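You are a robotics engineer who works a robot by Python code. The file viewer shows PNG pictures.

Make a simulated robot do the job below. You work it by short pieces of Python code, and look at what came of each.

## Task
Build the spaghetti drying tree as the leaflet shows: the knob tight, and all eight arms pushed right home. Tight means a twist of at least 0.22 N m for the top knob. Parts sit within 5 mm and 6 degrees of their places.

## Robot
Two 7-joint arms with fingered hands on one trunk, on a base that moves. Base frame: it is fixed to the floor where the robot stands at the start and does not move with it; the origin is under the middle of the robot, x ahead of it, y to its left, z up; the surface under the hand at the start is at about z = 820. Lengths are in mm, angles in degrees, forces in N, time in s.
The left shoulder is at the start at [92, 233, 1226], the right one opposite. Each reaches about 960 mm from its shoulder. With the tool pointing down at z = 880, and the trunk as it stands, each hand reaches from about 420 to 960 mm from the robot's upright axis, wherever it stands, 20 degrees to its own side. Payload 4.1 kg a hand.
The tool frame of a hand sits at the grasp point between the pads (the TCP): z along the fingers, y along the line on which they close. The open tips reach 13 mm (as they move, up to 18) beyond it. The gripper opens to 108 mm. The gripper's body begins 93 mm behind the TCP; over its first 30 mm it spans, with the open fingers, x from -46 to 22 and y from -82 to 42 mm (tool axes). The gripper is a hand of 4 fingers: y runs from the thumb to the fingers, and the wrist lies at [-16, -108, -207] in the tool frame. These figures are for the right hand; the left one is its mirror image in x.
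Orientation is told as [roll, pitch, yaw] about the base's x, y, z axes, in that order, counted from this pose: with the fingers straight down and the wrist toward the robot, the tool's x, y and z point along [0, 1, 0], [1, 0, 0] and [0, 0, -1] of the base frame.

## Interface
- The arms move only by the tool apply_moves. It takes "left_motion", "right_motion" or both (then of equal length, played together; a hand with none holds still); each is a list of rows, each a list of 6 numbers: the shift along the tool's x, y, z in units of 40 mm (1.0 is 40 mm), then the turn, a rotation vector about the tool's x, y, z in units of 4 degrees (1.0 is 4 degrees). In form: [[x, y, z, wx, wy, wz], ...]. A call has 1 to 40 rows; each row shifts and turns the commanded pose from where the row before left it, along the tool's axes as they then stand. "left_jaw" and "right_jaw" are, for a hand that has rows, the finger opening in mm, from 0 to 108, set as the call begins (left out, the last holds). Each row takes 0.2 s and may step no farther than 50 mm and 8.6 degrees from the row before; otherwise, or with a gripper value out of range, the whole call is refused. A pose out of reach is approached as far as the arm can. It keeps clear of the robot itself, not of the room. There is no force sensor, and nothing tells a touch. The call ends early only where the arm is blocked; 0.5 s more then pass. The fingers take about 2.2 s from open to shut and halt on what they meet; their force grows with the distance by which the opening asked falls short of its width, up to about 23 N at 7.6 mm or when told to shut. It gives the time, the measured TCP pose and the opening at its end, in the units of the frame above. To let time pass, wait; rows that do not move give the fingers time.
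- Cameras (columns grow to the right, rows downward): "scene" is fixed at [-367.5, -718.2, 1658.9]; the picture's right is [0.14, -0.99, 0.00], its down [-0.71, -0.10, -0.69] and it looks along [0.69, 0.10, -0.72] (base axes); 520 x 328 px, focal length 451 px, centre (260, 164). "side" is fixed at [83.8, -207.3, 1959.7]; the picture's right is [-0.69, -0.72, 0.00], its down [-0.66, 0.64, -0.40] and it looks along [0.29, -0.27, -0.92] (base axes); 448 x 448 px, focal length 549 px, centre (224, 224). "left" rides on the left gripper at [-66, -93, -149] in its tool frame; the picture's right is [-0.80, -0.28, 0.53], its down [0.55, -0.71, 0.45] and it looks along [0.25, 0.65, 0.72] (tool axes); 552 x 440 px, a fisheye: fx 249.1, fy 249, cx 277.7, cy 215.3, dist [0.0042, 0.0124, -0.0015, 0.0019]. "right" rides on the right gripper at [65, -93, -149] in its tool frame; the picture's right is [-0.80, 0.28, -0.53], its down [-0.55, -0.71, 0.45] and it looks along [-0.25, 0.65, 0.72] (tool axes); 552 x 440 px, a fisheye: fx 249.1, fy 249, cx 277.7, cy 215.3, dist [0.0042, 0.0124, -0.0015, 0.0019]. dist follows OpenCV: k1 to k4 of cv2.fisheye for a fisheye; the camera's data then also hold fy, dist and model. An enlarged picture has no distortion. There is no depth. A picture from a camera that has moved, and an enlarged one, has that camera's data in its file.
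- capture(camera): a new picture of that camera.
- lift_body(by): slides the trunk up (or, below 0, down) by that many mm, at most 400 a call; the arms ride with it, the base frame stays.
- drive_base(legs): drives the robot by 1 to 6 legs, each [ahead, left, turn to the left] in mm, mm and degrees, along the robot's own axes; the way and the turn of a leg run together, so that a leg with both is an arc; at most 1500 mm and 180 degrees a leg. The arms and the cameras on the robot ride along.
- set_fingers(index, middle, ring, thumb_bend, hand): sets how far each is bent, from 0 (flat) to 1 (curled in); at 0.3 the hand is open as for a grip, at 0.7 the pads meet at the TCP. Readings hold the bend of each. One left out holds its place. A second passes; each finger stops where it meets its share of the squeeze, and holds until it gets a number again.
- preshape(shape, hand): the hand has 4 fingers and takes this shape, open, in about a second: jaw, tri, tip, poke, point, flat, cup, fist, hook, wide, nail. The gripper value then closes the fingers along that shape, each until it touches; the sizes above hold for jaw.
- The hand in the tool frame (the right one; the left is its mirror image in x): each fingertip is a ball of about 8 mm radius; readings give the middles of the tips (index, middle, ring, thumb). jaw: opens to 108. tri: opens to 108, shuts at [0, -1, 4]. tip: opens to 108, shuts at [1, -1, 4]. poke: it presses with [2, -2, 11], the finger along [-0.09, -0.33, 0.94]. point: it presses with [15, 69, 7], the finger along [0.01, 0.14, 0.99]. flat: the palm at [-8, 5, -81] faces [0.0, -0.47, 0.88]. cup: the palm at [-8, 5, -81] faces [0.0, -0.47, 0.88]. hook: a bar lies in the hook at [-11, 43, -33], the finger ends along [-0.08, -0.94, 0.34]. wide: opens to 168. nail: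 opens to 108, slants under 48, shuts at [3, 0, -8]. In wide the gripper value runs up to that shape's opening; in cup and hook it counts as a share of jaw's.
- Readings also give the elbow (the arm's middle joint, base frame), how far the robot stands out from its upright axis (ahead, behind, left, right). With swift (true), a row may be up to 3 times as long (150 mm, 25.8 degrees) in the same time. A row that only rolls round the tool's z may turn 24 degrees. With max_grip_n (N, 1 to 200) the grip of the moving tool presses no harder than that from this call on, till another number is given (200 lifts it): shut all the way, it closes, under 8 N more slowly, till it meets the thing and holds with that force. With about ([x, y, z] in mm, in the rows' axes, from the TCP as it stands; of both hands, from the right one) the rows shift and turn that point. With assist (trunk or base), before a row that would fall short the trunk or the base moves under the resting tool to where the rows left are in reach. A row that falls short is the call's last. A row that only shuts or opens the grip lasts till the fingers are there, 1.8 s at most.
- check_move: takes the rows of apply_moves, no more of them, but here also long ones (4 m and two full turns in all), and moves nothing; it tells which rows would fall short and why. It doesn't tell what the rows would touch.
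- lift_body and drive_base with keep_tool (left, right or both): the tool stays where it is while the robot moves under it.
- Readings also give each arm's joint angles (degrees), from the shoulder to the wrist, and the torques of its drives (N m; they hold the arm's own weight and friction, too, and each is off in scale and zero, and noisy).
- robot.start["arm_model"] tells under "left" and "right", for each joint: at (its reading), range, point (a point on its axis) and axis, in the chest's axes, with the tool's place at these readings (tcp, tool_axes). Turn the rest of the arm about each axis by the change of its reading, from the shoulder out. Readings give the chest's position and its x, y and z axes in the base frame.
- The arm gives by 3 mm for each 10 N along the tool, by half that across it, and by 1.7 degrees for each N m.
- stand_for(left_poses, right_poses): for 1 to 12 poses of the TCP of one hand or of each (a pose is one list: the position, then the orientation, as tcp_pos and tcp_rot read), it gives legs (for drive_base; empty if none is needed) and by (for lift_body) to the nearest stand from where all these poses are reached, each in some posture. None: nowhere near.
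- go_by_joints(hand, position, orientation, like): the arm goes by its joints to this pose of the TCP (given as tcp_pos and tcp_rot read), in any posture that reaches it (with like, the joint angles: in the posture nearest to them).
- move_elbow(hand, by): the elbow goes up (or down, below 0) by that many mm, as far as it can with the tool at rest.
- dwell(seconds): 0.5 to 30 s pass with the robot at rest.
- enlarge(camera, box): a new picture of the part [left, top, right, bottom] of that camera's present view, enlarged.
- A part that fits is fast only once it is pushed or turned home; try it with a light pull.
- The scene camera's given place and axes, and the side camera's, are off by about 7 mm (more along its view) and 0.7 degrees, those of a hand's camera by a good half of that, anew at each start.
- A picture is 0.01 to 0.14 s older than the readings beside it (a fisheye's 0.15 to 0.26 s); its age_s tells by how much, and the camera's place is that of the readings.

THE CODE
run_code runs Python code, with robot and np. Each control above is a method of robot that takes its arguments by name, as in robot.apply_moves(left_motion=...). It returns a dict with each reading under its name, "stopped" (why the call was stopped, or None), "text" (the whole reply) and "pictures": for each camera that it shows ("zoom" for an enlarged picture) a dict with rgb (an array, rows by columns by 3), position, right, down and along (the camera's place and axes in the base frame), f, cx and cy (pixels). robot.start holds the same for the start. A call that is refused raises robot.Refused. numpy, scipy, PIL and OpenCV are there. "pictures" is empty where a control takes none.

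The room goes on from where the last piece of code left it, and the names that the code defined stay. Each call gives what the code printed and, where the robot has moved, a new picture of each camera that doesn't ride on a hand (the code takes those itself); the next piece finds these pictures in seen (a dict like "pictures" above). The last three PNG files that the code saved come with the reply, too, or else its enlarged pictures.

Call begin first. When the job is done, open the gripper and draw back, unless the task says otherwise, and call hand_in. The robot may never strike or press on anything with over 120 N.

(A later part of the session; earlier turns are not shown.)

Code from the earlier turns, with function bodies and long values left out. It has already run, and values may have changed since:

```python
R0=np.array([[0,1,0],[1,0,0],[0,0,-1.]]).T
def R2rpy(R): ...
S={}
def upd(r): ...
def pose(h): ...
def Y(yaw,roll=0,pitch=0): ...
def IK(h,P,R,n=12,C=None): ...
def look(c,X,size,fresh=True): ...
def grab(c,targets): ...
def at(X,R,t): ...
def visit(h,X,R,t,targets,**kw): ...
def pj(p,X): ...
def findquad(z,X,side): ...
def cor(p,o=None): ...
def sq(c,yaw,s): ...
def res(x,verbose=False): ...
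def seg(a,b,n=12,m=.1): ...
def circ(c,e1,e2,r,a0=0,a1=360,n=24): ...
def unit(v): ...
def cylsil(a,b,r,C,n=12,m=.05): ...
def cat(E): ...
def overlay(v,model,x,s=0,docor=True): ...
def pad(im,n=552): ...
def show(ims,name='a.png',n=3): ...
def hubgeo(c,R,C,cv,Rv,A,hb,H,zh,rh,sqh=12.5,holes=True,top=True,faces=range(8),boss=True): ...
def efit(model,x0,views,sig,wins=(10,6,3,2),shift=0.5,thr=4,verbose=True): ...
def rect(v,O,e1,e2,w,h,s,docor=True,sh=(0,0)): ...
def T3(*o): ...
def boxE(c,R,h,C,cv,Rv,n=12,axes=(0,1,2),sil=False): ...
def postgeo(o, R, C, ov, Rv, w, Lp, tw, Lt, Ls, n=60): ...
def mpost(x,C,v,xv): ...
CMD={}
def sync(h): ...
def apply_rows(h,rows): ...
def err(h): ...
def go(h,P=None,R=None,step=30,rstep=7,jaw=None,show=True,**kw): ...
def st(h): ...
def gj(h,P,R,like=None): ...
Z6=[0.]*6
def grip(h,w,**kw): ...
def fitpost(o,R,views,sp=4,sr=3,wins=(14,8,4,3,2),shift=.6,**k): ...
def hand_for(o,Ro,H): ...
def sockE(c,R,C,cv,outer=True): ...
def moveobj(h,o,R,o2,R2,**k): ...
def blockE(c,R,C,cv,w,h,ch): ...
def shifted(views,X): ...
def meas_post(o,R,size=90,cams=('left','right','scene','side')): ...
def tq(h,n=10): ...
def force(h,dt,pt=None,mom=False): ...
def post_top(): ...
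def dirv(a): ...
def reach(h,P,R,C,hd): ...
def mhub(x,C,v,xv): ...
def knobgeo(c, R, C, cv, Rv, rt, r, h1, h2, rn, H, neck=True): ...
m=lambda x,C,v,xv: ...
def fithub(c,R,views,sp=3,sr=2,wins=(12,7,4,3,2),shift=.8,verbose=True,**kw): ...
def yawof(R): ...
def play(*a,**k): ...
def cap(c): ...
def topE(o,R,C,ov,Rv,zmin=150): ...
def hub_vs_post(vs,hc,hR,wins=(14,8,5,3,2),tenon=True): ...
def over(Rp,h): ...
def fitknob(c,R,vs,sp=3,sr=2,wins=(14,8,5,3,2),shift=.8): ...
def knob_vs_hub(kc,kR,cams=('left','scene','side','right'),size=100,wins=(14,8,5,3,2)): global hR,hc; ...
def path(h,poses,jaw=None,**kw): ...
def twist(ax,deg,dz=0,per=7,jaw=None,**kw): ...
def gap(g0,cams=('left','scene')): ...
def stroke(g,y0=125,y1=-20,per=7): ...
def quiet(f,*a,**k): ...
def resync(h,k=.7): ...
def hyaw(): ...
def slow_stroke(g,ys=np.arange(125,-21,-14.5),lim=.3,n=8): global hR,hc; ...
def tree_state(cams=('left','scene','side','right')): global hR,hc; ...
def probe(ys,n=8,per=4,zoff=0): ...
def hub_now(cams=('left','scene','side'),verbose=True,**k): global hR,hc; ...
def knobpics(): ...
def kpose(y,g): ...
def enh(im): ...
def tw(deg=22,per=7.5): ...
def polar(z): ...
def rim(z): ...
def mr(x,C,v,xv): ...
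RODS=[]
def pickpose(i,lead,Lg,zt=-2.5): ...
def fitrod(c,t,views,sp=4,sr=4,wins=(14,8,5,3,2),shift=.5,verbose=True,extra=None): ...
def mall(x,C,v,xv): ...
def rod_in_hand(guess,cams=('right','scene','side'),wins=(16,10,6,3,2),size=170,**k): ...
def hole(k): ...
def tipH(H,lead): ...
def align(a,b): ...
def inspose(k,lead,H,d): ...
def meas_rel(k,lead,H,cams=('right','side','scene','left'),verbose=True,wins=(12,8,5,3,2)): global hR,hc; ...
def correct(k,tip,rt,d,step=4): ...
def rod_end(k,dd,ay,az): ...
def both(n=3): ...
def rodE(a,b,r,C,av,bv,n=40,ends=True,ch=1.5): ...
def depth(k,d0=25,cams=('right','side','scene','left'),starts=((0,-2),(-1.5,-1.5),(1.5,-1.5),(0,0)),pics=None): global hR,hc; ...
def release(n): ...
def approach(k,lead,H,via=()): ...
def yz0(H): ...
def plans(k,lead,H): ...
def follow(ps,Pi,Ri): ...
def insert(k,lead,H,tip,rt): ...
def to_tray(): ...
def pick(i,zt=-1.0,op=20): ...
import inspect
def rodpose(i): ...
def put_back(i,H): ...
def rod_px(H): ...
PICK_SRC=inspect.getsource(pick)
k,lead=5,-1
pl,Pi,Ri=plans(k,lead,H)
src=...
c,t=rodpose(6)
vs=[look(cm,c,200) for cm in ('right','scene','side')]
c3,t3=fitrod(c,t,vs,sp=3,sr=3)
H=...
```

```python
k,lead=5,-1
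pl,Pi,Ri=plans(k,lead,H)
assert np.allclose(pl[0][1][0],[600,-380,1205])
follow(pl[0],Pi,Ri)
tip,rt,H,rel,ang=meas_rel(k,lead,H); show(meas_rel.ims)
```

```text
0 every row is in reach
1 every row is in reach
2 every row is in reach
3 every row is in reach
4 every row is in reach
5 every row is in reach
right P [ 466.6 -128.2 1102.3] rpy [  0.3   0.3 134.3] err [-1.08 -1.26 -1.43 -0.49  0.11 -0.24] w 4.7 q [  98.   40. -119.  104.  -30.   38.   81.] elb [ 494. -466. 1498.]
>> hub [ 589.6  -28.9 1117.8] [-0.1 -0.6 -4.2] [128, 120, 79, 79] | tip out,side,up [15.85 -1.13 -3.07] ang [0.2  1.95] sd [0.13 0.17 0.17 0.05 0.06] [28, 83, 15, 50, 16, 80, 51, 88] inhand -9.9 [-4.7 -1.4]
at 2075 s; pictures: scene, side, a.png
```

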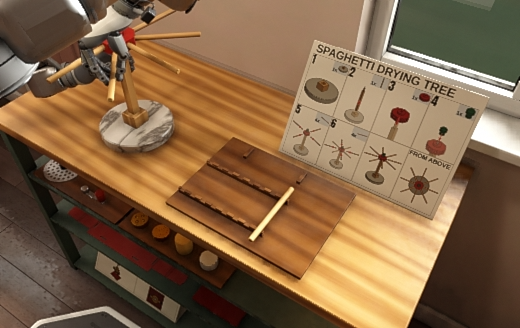

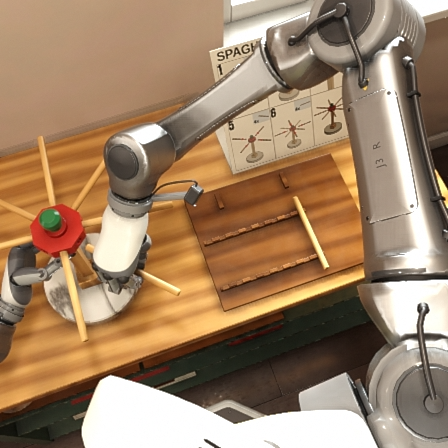

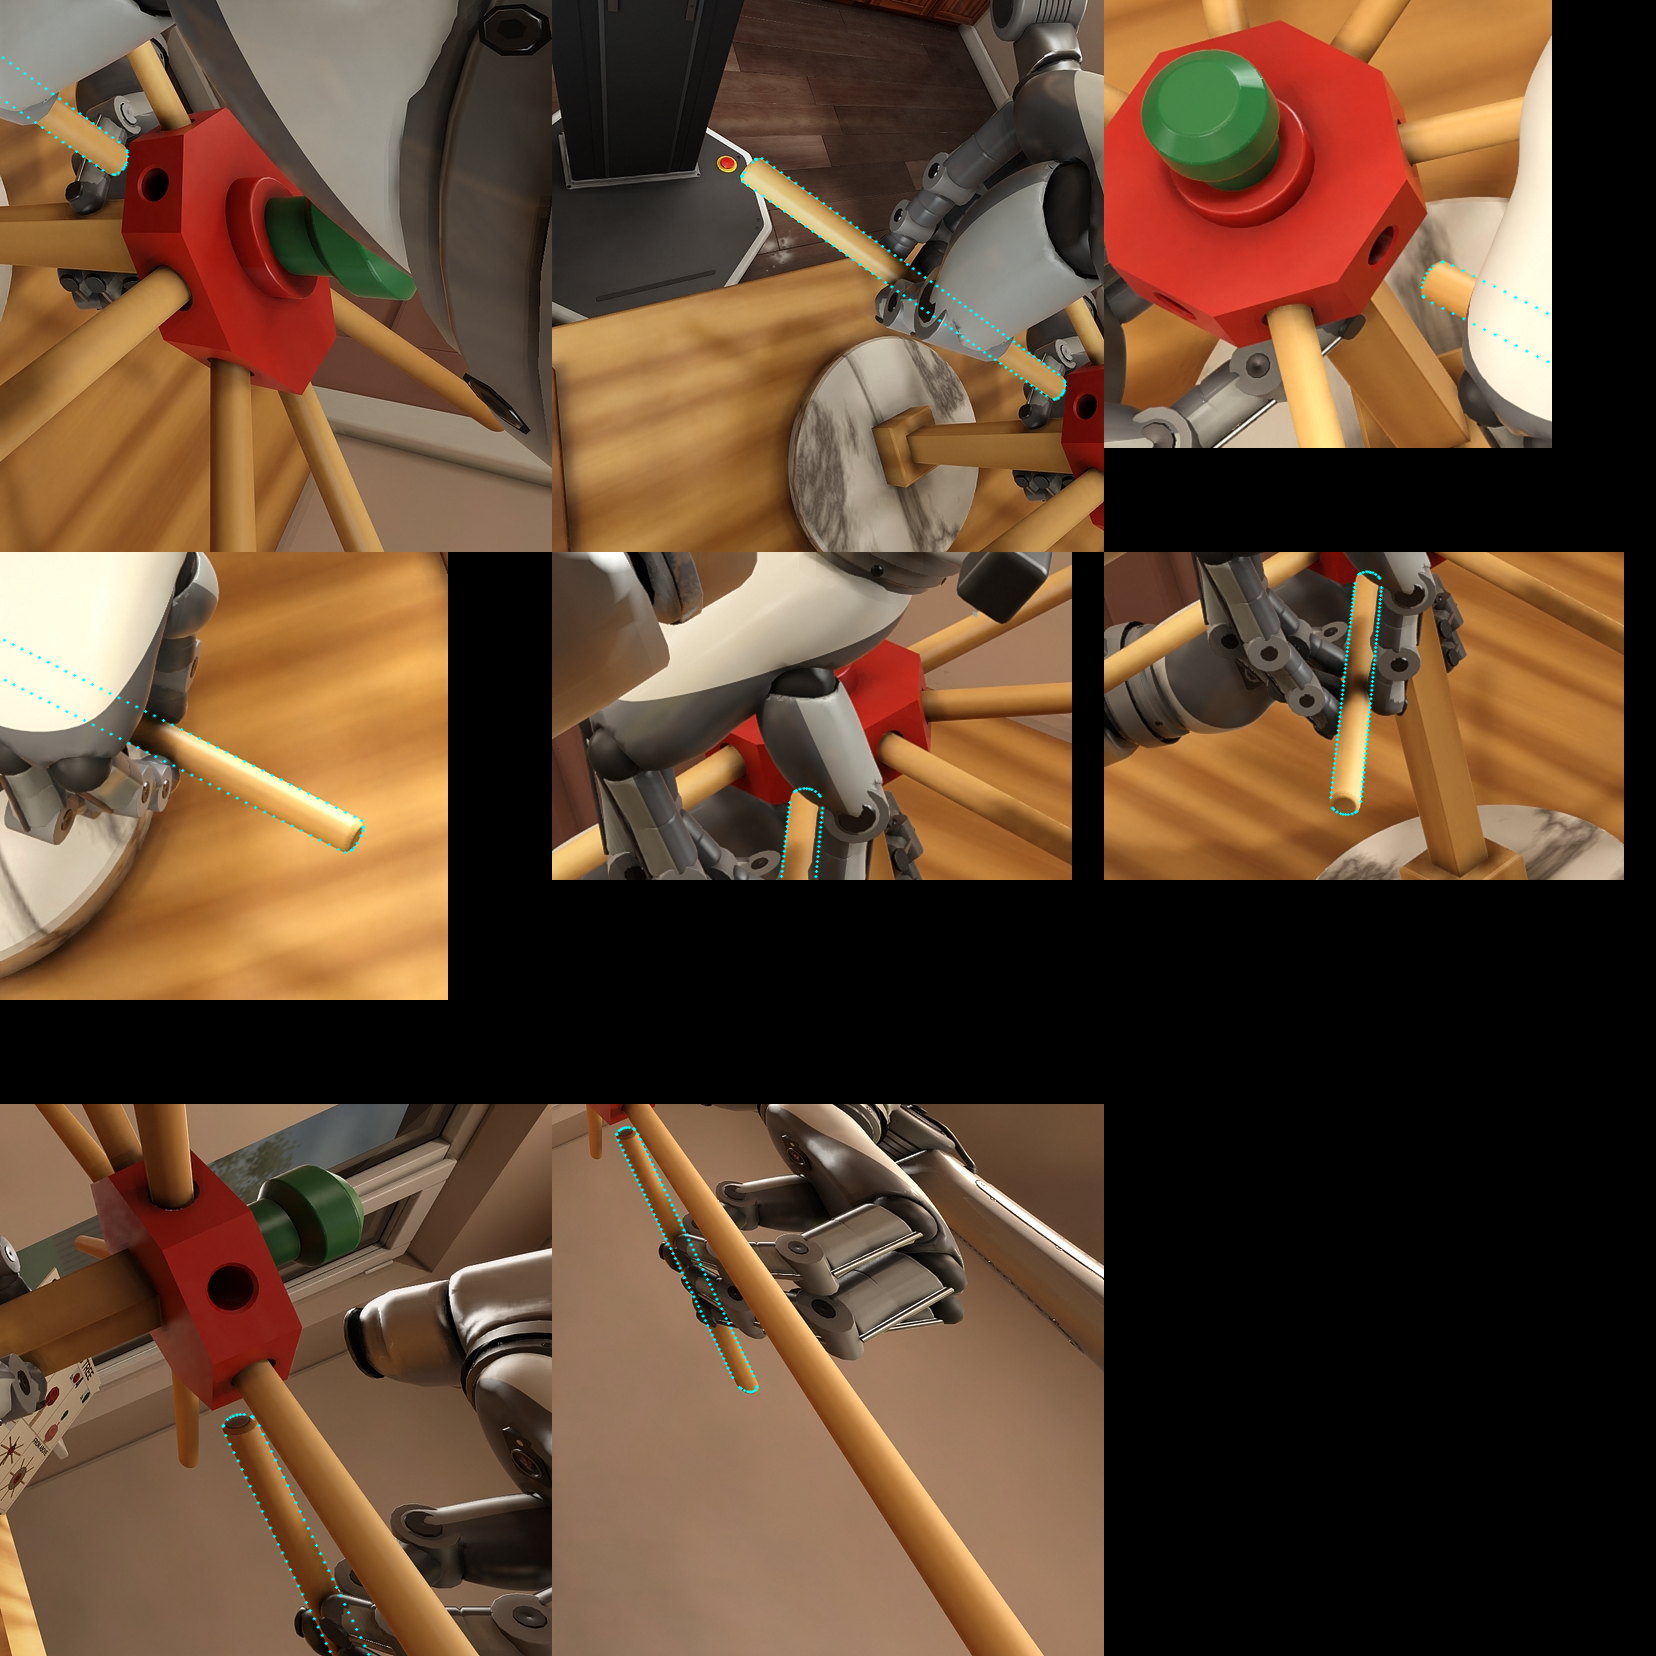

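```python
H,P0,n,d=insert(k,lead,H,tip,rt); release(n); depth(k); show(depth.ims[:6])
```

```text
>> hub [ 589.7  -29.1 1117.9] [-0.1 -0.5 -4.1] [128, 124, 77, 79] | tip out,side,up [ 6.9  -0.82 -0.16] ang [ 0.17 -0.01] sd [0.13 0.17 0.17 0.05 0.07] [31, 86, 17, 47, 18, 79, 45, 79] inhand -9.1 [-5.1  0.1]
>> travel, push, side [(1.0, -0.2, 0.6), (4.0, -0.1, 0.9), (8.0, 0.1, 0.1), (14.0, -0.0, 1.2), (20.0, 0.0, 1.4), (24.0, -0.0, 1.4), (26.0, 1.7, 1.9), (28.0, 2.9, 1.4), (30.0, 4.7, 1.2)]
>> arm 5 depth 23.9 +- 0.22 ang [ 0.14 -1.12] hub [ 590.2  -29.5 1118.1] -4.2 [98, 67, 129, 62] [75, 26, 68, 6, 95, 30, 71, 41]
at 2102 s; pictures: scene, side, a.png
```

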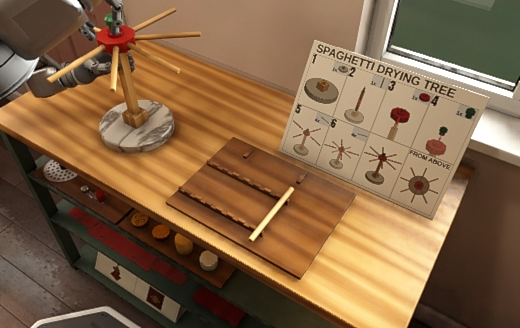

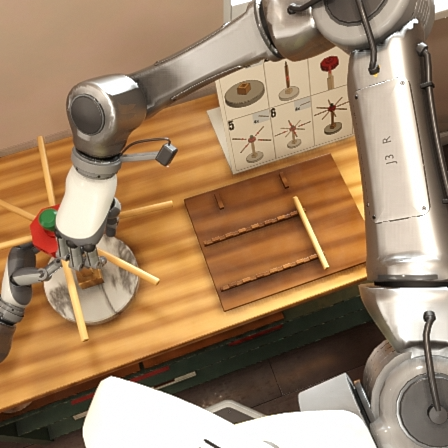

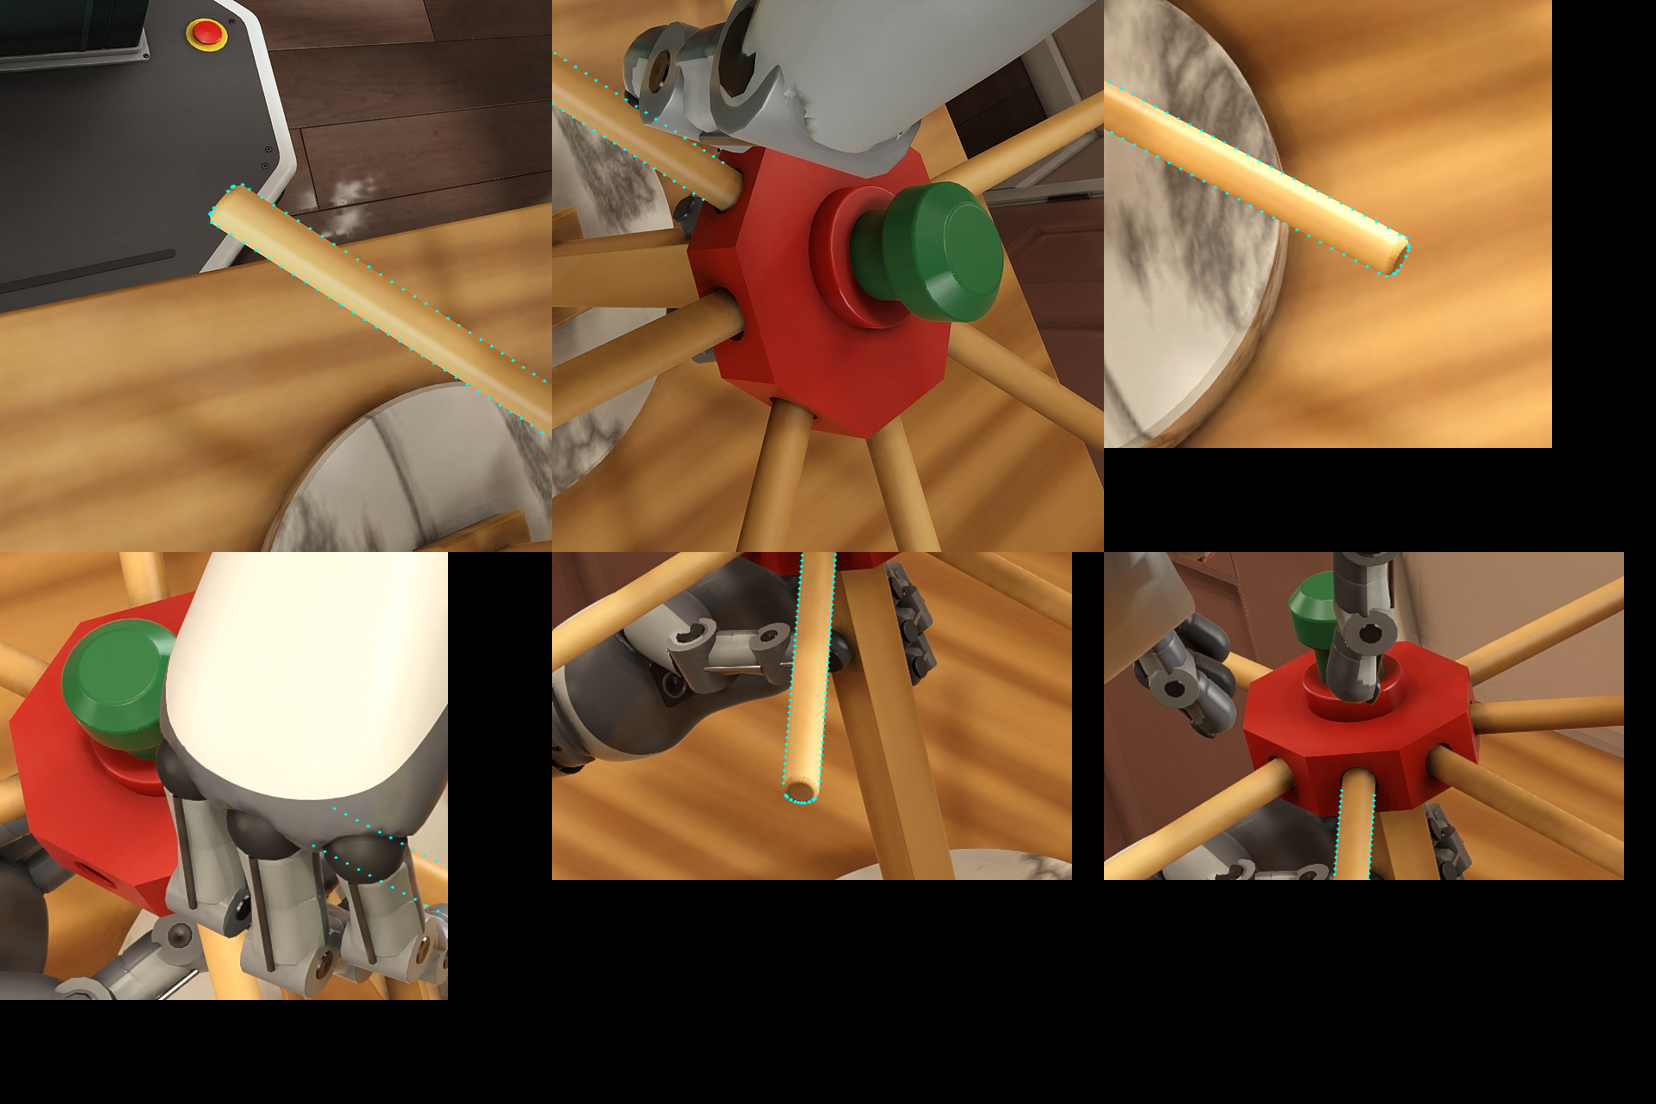

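```python
to_tray();st('right')
H=pick2(7,zt=0.3,op=20);show(efit.ims)
k,lead=3,-1
pl,Pi,Ri=plans(k,lead,H);print(lead,Pi,R2rpy(Ri));
for p in pl: print([(a.round(),round(yawof(b@R0.T))) for a,b in p])
```

```text
right P [ 560.5 -401.  1021. ] rpy [-0.1  0.  88.3] err [ 0.53 -1.02  1.   -0.   -0.1   0.3 ] w 27.4 q [  79.   72. -122.   99.  -22.   30.   73.] elb [ 363. -662. 1447.]
>> rod 7 shift [ 0.2 -0.7 -1.3] [(87, 120), (75, 120), (92, 120)] thumb [-1.3, -17.8, 2.5]
>> at pick [ 1.2 -0.5  0.3 -0.2  0.1  0.1] [ 0.2  0.3 -0.5]
>> t 2127.8 rod in hand: centre x -8.3 y,z at x=0 [-3.6  2.6] slope [0.07 0.01] [(84, 120), (71, 120), (69, 120)] [0.68, 0.69, 0.7, 0.65]
0 [[-0.05, 0.45, -0.28], [-0.03, 0.88, -0.52]] 88 [0.68, 0.69, 0.7, 0.65] 7.2
1 [[-0.11, 0.45, -0.28], [0.13, 0.52, -0.15]] 93 [0.68, 0.69, 0.7, 0.66] 4.6
2 [[-0.14, 0.76, -0.47], [0.38, 0.34, 0.22]] 93 [0.68, 0.69, 0.7, 0.65] 6.8
>> t 2135.8 rod in hand: centre x -8.1 y,z at x=0 [-3.5  3.3] slope [0.08 0.01] [(95, 120), (71, 120), (69, 120)] [0.68, 0.69, 0.7, 0.65]
0 right hand would fall short: row 11 (row 11: joint 3, 7 at its end (1 is at the shoulder); short by 9.0 mm and 1.0 degrees; anothe
1 every row is in reach
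2 every row is in reach
3 every row is in reach
4 right hand would fall short: row 19 (row 19: the arm would meet the robot's body; short by 36.0 mm and 5.0 degrees; another postur
5 every row is in reach
-1 [ 490.75   91.13 1107.39] [ 0.11  0.02 45.16]
[(array([ 540., -504.,  960.]), 91), (array([ 660., -400., 1100.]), 50), (array([ 660., -330., 1205.]), 20), (array([ 640., -100., 1205.]), 45), (array([ 491.,   91., 1205.]), 45)]
[(array([ 540., -504.,  960.]), 91), (array([ 660., -380., 1205.]), 60), (array([ 660.,  -30., 1205.]), 60), (array([ 491.,   91., 1205.]), 45)]
[(array([ 540., -504.,  960.]), 91), (array([ 560., -400., 1100.]), 40), (array([ 600., -330., 1205.]), 10), (array([ 491.,   91., 1205.]), 45)]
[(array([ 540., -504.,  960.]), 91), (array([ 660., -400., 1050.]), 20), (array([ 660., -330., 1205.]), 0), (array([ 491.,   91., 1205.]), 45)]
at 2136 s; pictures: scene, side, a.png
```

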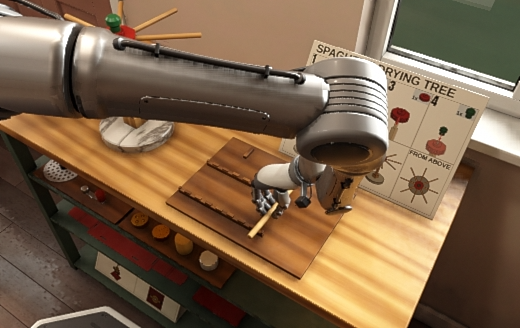

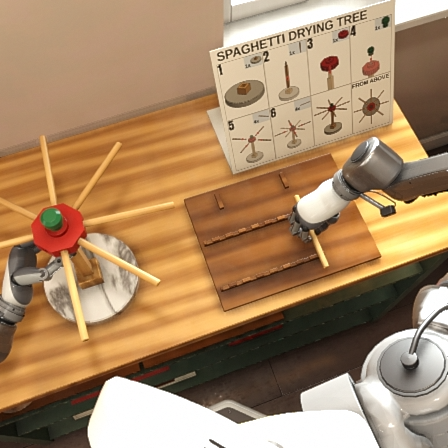

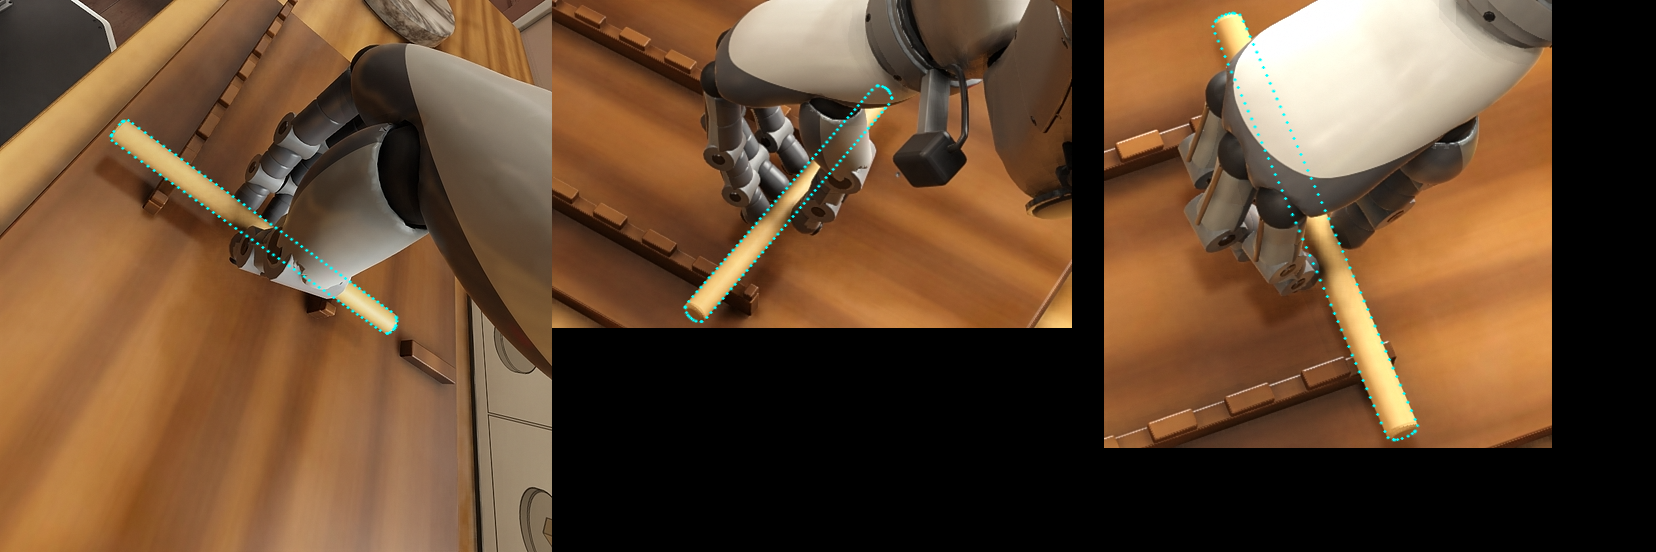

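```python
put_back(7,H)
c,t=rodpose(7)
vs=[look(cm,c,200) for cm in ('right','scene','side')]
c3,t3=fitrod(c,t,vs,sp=3,sr=3);print(c3,t3,np.degrees(np.arctan2(t3[1],t3[0])))
if abs(c3[1]-c[1])<1.5 and abs(t3[2])<.02 and abs(c3[2]-849.3)<1.5:
    RODS[7][0]=c3[0]+1.0
    H=pick2(7,zt=-1.0,op=20);show(efit.ims)
else: show(efit.ims)
```

```text
fit [ 0.7   0.39 -1.01  0.66 -0.02] sd [0.34 0.29 0.45 0.06 0.13] inl [(98, 120), (88, 120), (70, 120)] sh [[0.2, -0.7], [0.4, 0.1], [0.6, -0.2]]
[ 514.72 -507.05  849.28] [ 1.   -0.02 -0.  ] -1.2084559885340018
>> rod 7 shift [ 0.1 -0.2 -1.2] [(91, 120), (76, 120), (88, 120)] thumb [-1.1, -17.8, 3.1]
>> at pick [-1.1  0.6 -0.2  0.1  0.  -0. ] [ 0.4  0.4 -0.4]
>> t 2163.0 rod in hand: centre x -11.1 y,z at x=0 [-0. -2.] slope [0.08 0.04] [(24, 120), (38, 120), (10, 120)] [0.71, 0.72, 0.71, 0.68]
0 [[-0.0, 0.56, -0.37], [-0.37, -0.38, -0.2]] 25 [0.71, 0.72, 0.71, 0.68] 0.0
1 [[0.01, 0.52, -0.35], [-0.59, -0.2, -0.57]] 29 [0.71, 0.72, 0.71, 0.68] 0.0
2 [[0.02, 0.4, -0.27], [-0.35, -0.13, -0.34]] 27 [0.71, 0.72, 0.71, 0.68] 0.0
>> t 2171.0 rod in hand: centre x -11.2 y,z at x=0 [-0.2 -2.6] slope [0.08 0.04] [(28, 120), (39, 120), (12, 120)] [0.71, 0.72, 0.71, 0.68]
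at 2171 s; pictures: scene, side, a.png
```

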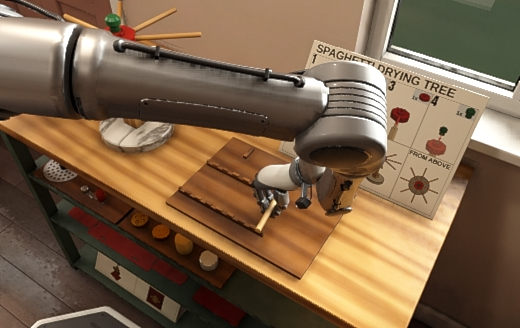

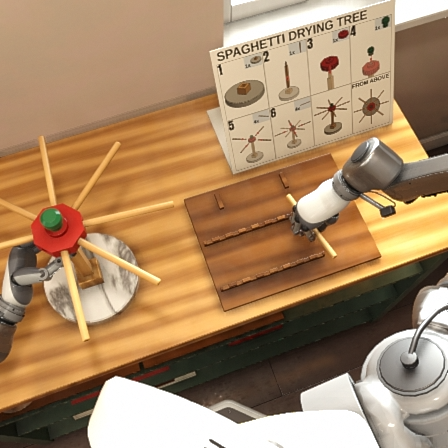

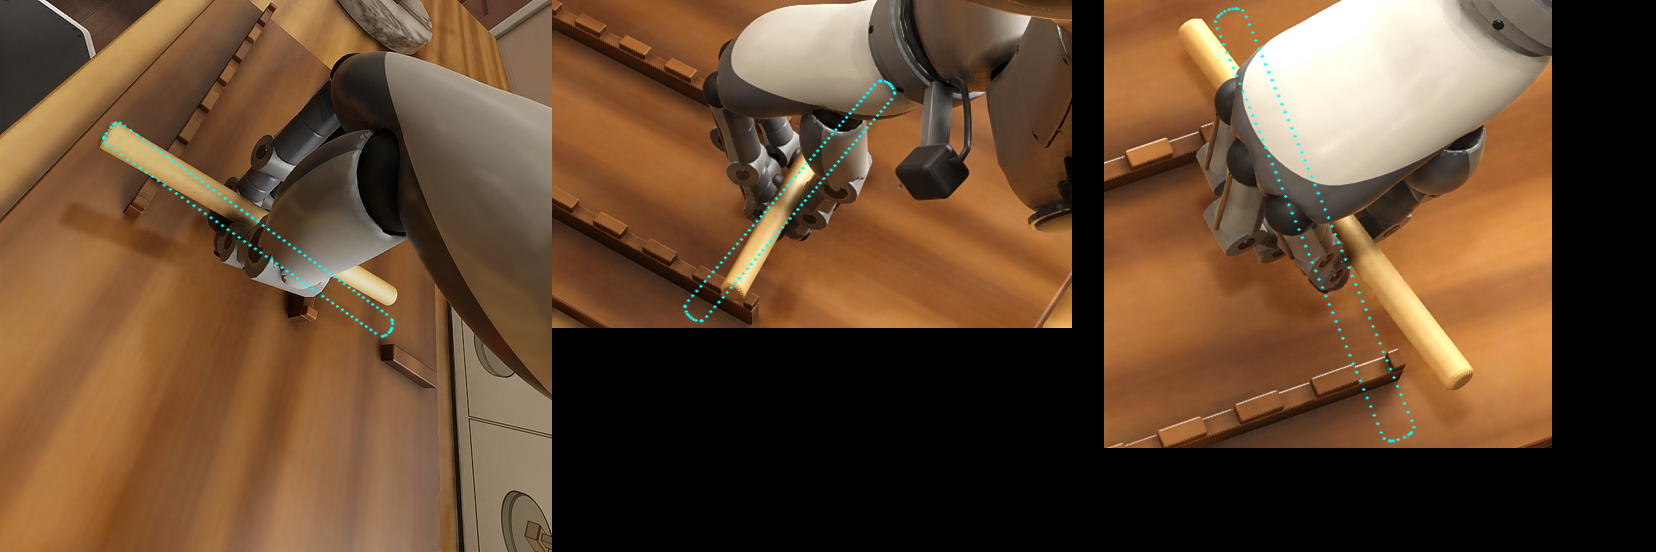

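```python
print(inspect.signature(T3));st('right')
P,R=pose('right')
best=None
c0=P+R@np.array([-8,0,-14.])
vs=[look(cm,c0,200) for cm in ('right','scene','side')]
for sy in(-.2,-.12,-.05):
  for sz in(-.12,0,.08):
    for z in (-10,-18):
        c,t=fitrod(P+R@np.array([-8,0,z]),R@unit([1,sy,sz]),vs,sp=6,sr=6,wins=(20,14,8,5,3,2),verbose=False);s=sum(a[0] for a in efit.q)
        if best is None or s>best[0]: best=(s,c,t,efit.ims,efit.q)
s,c,t,ims,q=best;H=(R.T@(c-P),R.T@t);print(q,c,t,H);show(ims)
```

```text
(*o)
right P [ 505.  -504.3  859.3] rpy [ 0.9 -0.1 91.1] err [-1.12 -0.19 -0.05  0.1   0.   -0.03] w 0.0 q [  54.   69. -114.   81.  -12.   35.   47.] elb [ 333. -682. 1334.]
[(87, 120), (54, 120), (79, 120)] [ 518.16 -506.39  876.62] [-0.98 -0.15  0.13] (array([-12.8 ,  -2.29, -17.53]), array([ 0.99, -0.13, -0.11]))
at 2171 s; pictures: a.png
```

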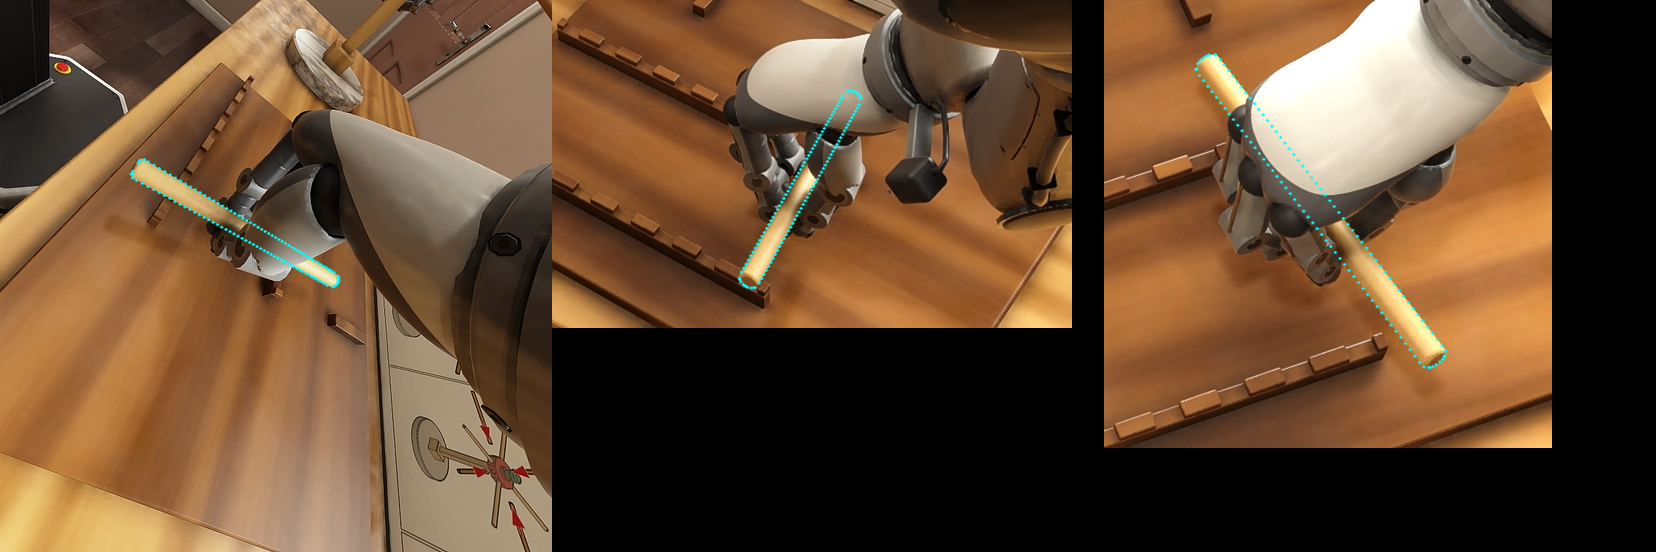

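```python
c,t=rodpose(5);Rn=Y(89)
Pp=np.array([515.5,c[1],0])-np.r_[(Rn@np.array([-12.8,-2.5,0]))[:2],0];Pp[2]=848
go('right',np.r_[CMD['right'][0][:2],866],step=3,show=False)
go('right',np.r_[Pp[:2],866],Rn,step=5,rstep=1,show=False);resync('right')
T0=tq('right',3)[0]
go('right',Pp+[0,0,4],Rn,step=3,show=False);go('right',Pp,Rn,step=2);print(force('right',tq('right',2)[0]-T0)[:3])
H=rod_in_hand(H,wins=(10,6,3,2),verbose=False,sp=3,sr=3);ims=list(efit.ims)
play('right',[Z6]*4,jaw=4)
H=rod_in_hand(H,wins=(16,10,6,3,2),verbose=False,sp=4,sr=5);ims+=efit.ims
show(ims)
```

```text
right P [ 503.7 -442.6  845.4] rpy [ 0.   0.  89.1] err [ 0.98  0.03 -2.6  -0.   -0.    0.1 ] w 0.0 q [  54.   65. -114.   86.  -14.   26.   51.] elb [ 344. -668. 1320.]
[ 0.29  0.67 -1.  ]
>> t 2180.9 rod in hand: centre x -11.5 y,z at x=0 [ -3.9 -21.8] slope [-0.13 -0.12] [(74, 120), (62, 120), (78, 120)] [0.71, 0.72, 0.71, 0.68]
>> t 2183.5 rod in hand: centre x -16.6 y,z at x=0 [ -2.9 -17. ] slope [-0.07 -0.07] [(60, 120), (40, 120), (68, 120)] [0.68, 0.71, 0.71, 0.67]
at 2184 s; pictures: scene, side, a.png
```

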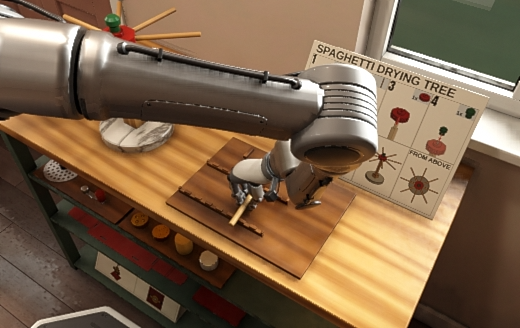

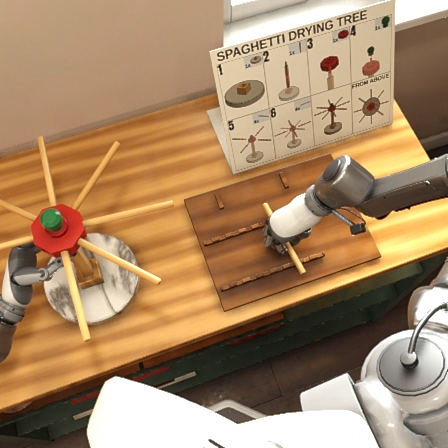

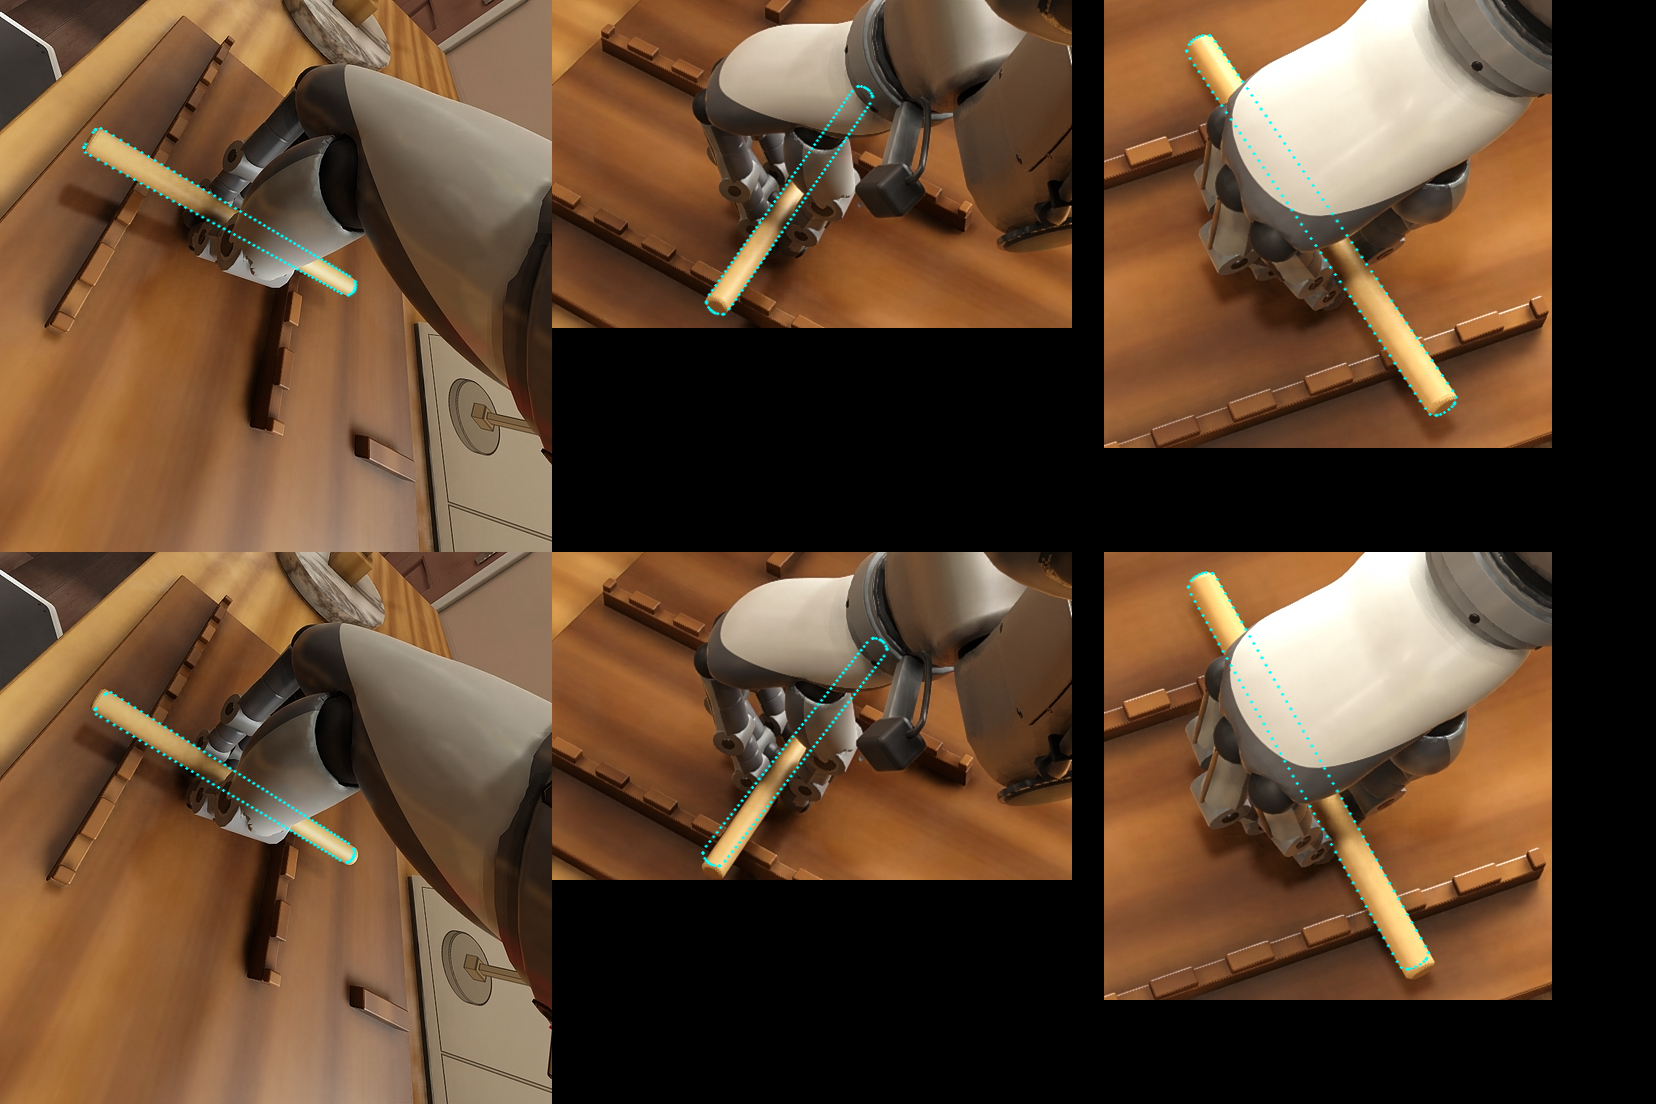

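```python
for j in (7.5,11,14.5,20): play('right',[Z6]*3,jaw=j)
go('right',CMD['right'][0]+[0,0,30],step=5,show=False);go('right',None,Y(91.2))
c,t=rodpose(5)
vs=[look(cm,c,200) for cm in ('right','scene','side')]
c3,t3=fitrod(c,t,vs,sp=4,sr=4);print(c3,t3,np.degrees(np.arctan2(t3[1],t3[0])));show(efit.ims)
```

```text
right P [ 504.3 -441.4  876.7] rpy [ 0.   0.  91.1] err [ 1.56  1.24 -1.3   0.    0.   -0.1 ] w 19.0 q [  58.   68. -116.   90.  -16.   27.   53.] elb [ 344. -675. 1347.]
fit [ 3.17 -0.29 -1.24  0.03  0.22] sd [0.34 0.29 0.45 0.05 0.11] inl [(90, 120), (83, 120), (77, 120)] sh [[0.2, 0.2], [-0.3, -0.1], [0.3, 0.1]]
[ 518.64 -445.67  849.1 ] [ 1.   -0.03  0.  ] -1.8238976114216503
at 2192 s; pictures: scene, side, a.png
```

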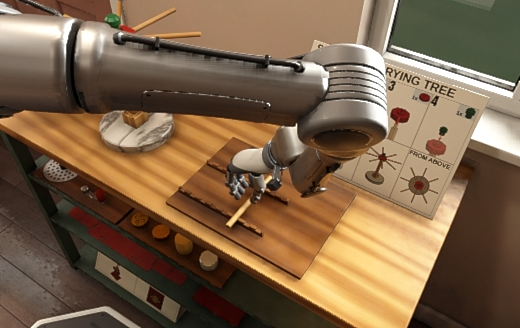

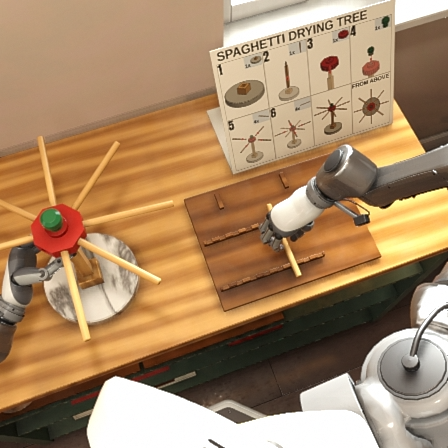

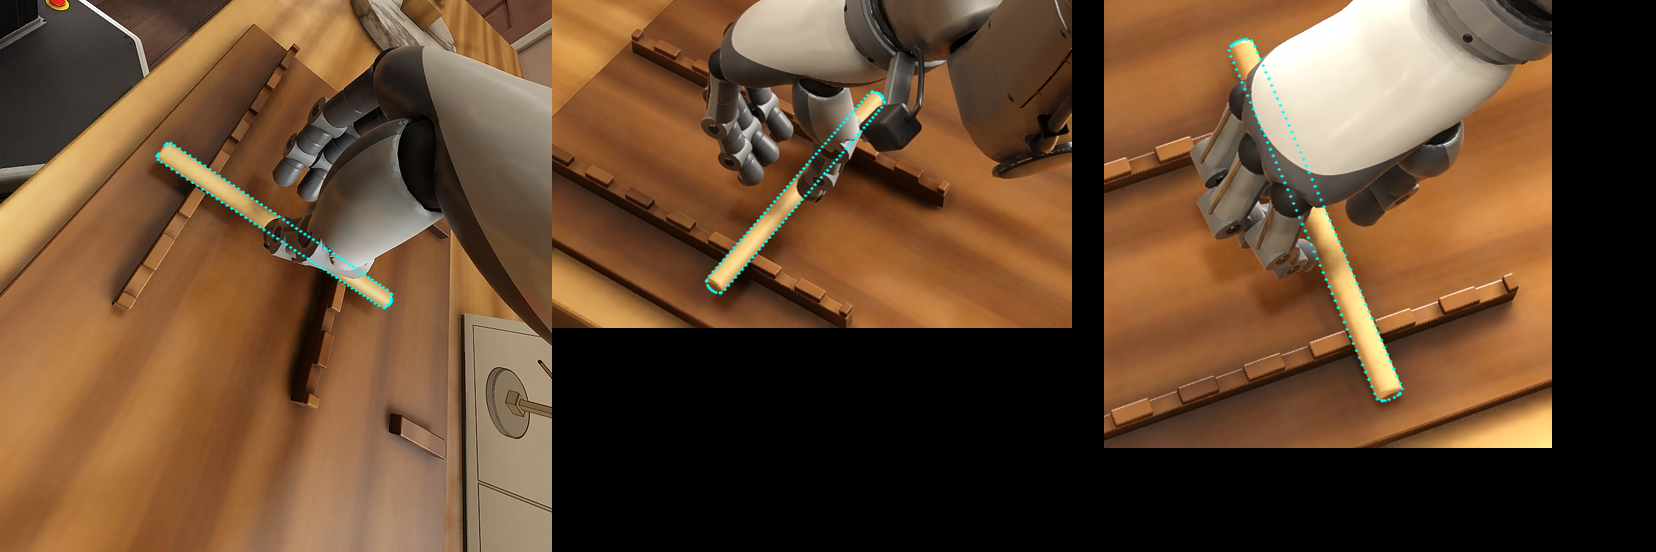

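```python
RODS[5][0]=c3[0]+1.0
H=pick2(5,zt=0.3,op=20,phi=0.6);show(efit.ims)
```

```text
>> rod 5 shift [-0.6  0.2 -0.9] [(85, 120), (76, 120), (85, 120)] thumb [-0.7, -18.3, 2.7]
>> at pick [ 0.4  0.1  0.4 -0.3 -0.1  0.1] [ 0.2  0.6 -0.5]
>> t 2207.4 rod in hand: centre x -7.7 y,z at x=0 [-3.2  0.4] slope [0.1 0. ] [(88, 120), (74, 120), (67, 120)] [0.69, 0.69, 0.7, 0.65]
0 [[-0.53, 0.32, -0.15], [-0.53, 0.27, -0.71]] 92 [0.69, 0.69, 0.7, 0.65] 6.0
1 [[0.09, -0.36, 0.22], [1.68, 2.77, 0.32]] 90 [0.69, 0.69, 0.7, 0.65] 6.7
2 [[0.06, -0.89, 0.57], [1.96, 2.8, 0.62]] 89 [0.69, 0.7, 0.7, 0.65] 6.0
>> t 2215.4 rod in hand: centre x -7.8 y,z at x=0 [-3.2  1.2] slope [ 0.06 -0.03] [(89, 120), (76, 120), (69, 120)] [0.69, 0.7, 0.7, 0.65]
at 2215 s; pictures: scene, side, a.png
```

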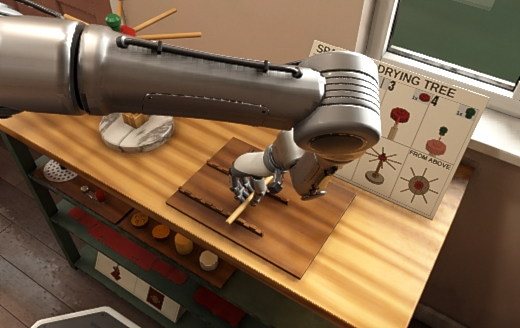

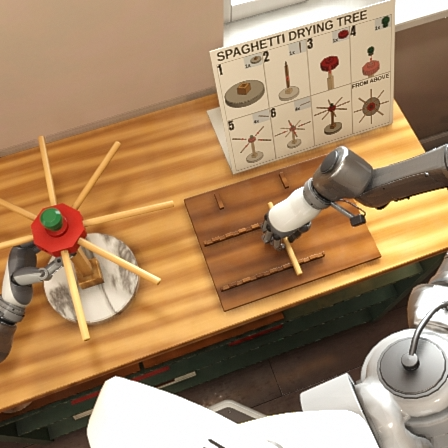

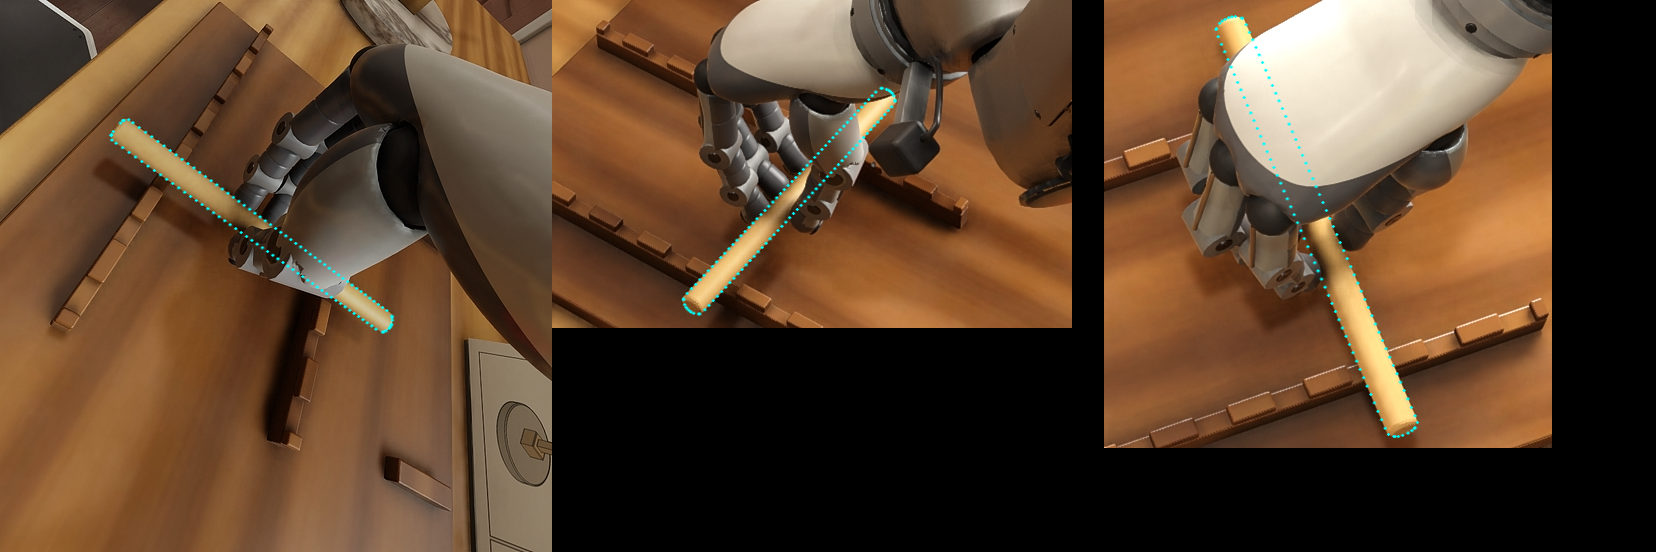

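```python
for j in range(3):
    if j: upd(robot.dwell(seconds=5))
    e,q=rod_px(H);print(j,e.round(2).tolist(),q,S['right_bend'],S['right_grip_width'])
H=rod_in_hand(H,wins=(8,5,3,2),verbose=False,sp=2,sr=2)
k,lead=3,-1
pl,Pi,Ri=plans(k,lead,H);print(lead,Pi,R2rpy(Ri));
for p in pl: print([(a.round(),round(yawof(b@R0.T))) for a,b in p])
```

```text
0 [[-0.22, 0.43, -0.25], [-0.08, 0.84, -0.55]] 89 [0.69, 0.7, 0.7, 0.65] 6.0
1 [[-0.11, 0.6, -0.37], [0.91, 0.86, 0.49]] 86 [0.69, 0.69, 0.7, 0.65] 5.9
2 [[-0.1, 0.64, -0.4], [1.07, 0.67, 0.76]] 91 [0.69, 0.69, 0.7, 0.65] 5.8
>> t 2225.4 rod in hand: centre x -7.7 y,z at x=0 [-3.6  0.8] slope [ 0.05 -0.06] [(88, 120), (79, 120), (70, 120)] [0.69, 0.69, 0.7, 0.65]
0 right hand would fall short: row 11, 12, 13, 14, 15, 16, 17, 18, 19 (row 11: joint 6, 7 at its end (1 is at the shoulder); short b
1 every row is in reach
2 right hand would fall short: row 17 (row 17: the arm would meet the robot's body; short by 40.0 mm and 3.0 degrees; another postur
3 every row is in reach
4 right hand would fall short: row 18 (row 18: the arm would meet the robot's body; short by 18.0 mm and 3.0 degrees; another postur
5 every row is in reach
-1 [ 491.07   90.86 1104.89] [-3.82  0.11 43.46]
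[(array([ 540., -442.,  960.]), 91), (array([ 660., -400., 1100.]), 50), (array([ 660., -330., 1205.]), 20), (array([ 640., -100., 1205.]), 43), (array([ 491.,   91., 1205.]), 43)]
[(array([ 540., -442.,  960.]), 91), (array([ 560., -400., 1100.]), 40), (array([ 600., -330., 1205.]), 10), (array([ 491.,   91., 1205.]), 43)]
[(array([ 540., -442.,  960.]), 91), (array([ 660., -400., 1050.]), 20), (array([ 660., -330., 1205.]), 0), (array([ 491.,   91., 1205.]), 43)]
at 2225 s; pictures: scene, side, 4426_zoom.png, 4428_zoom.png, 4430_zoom.png
```

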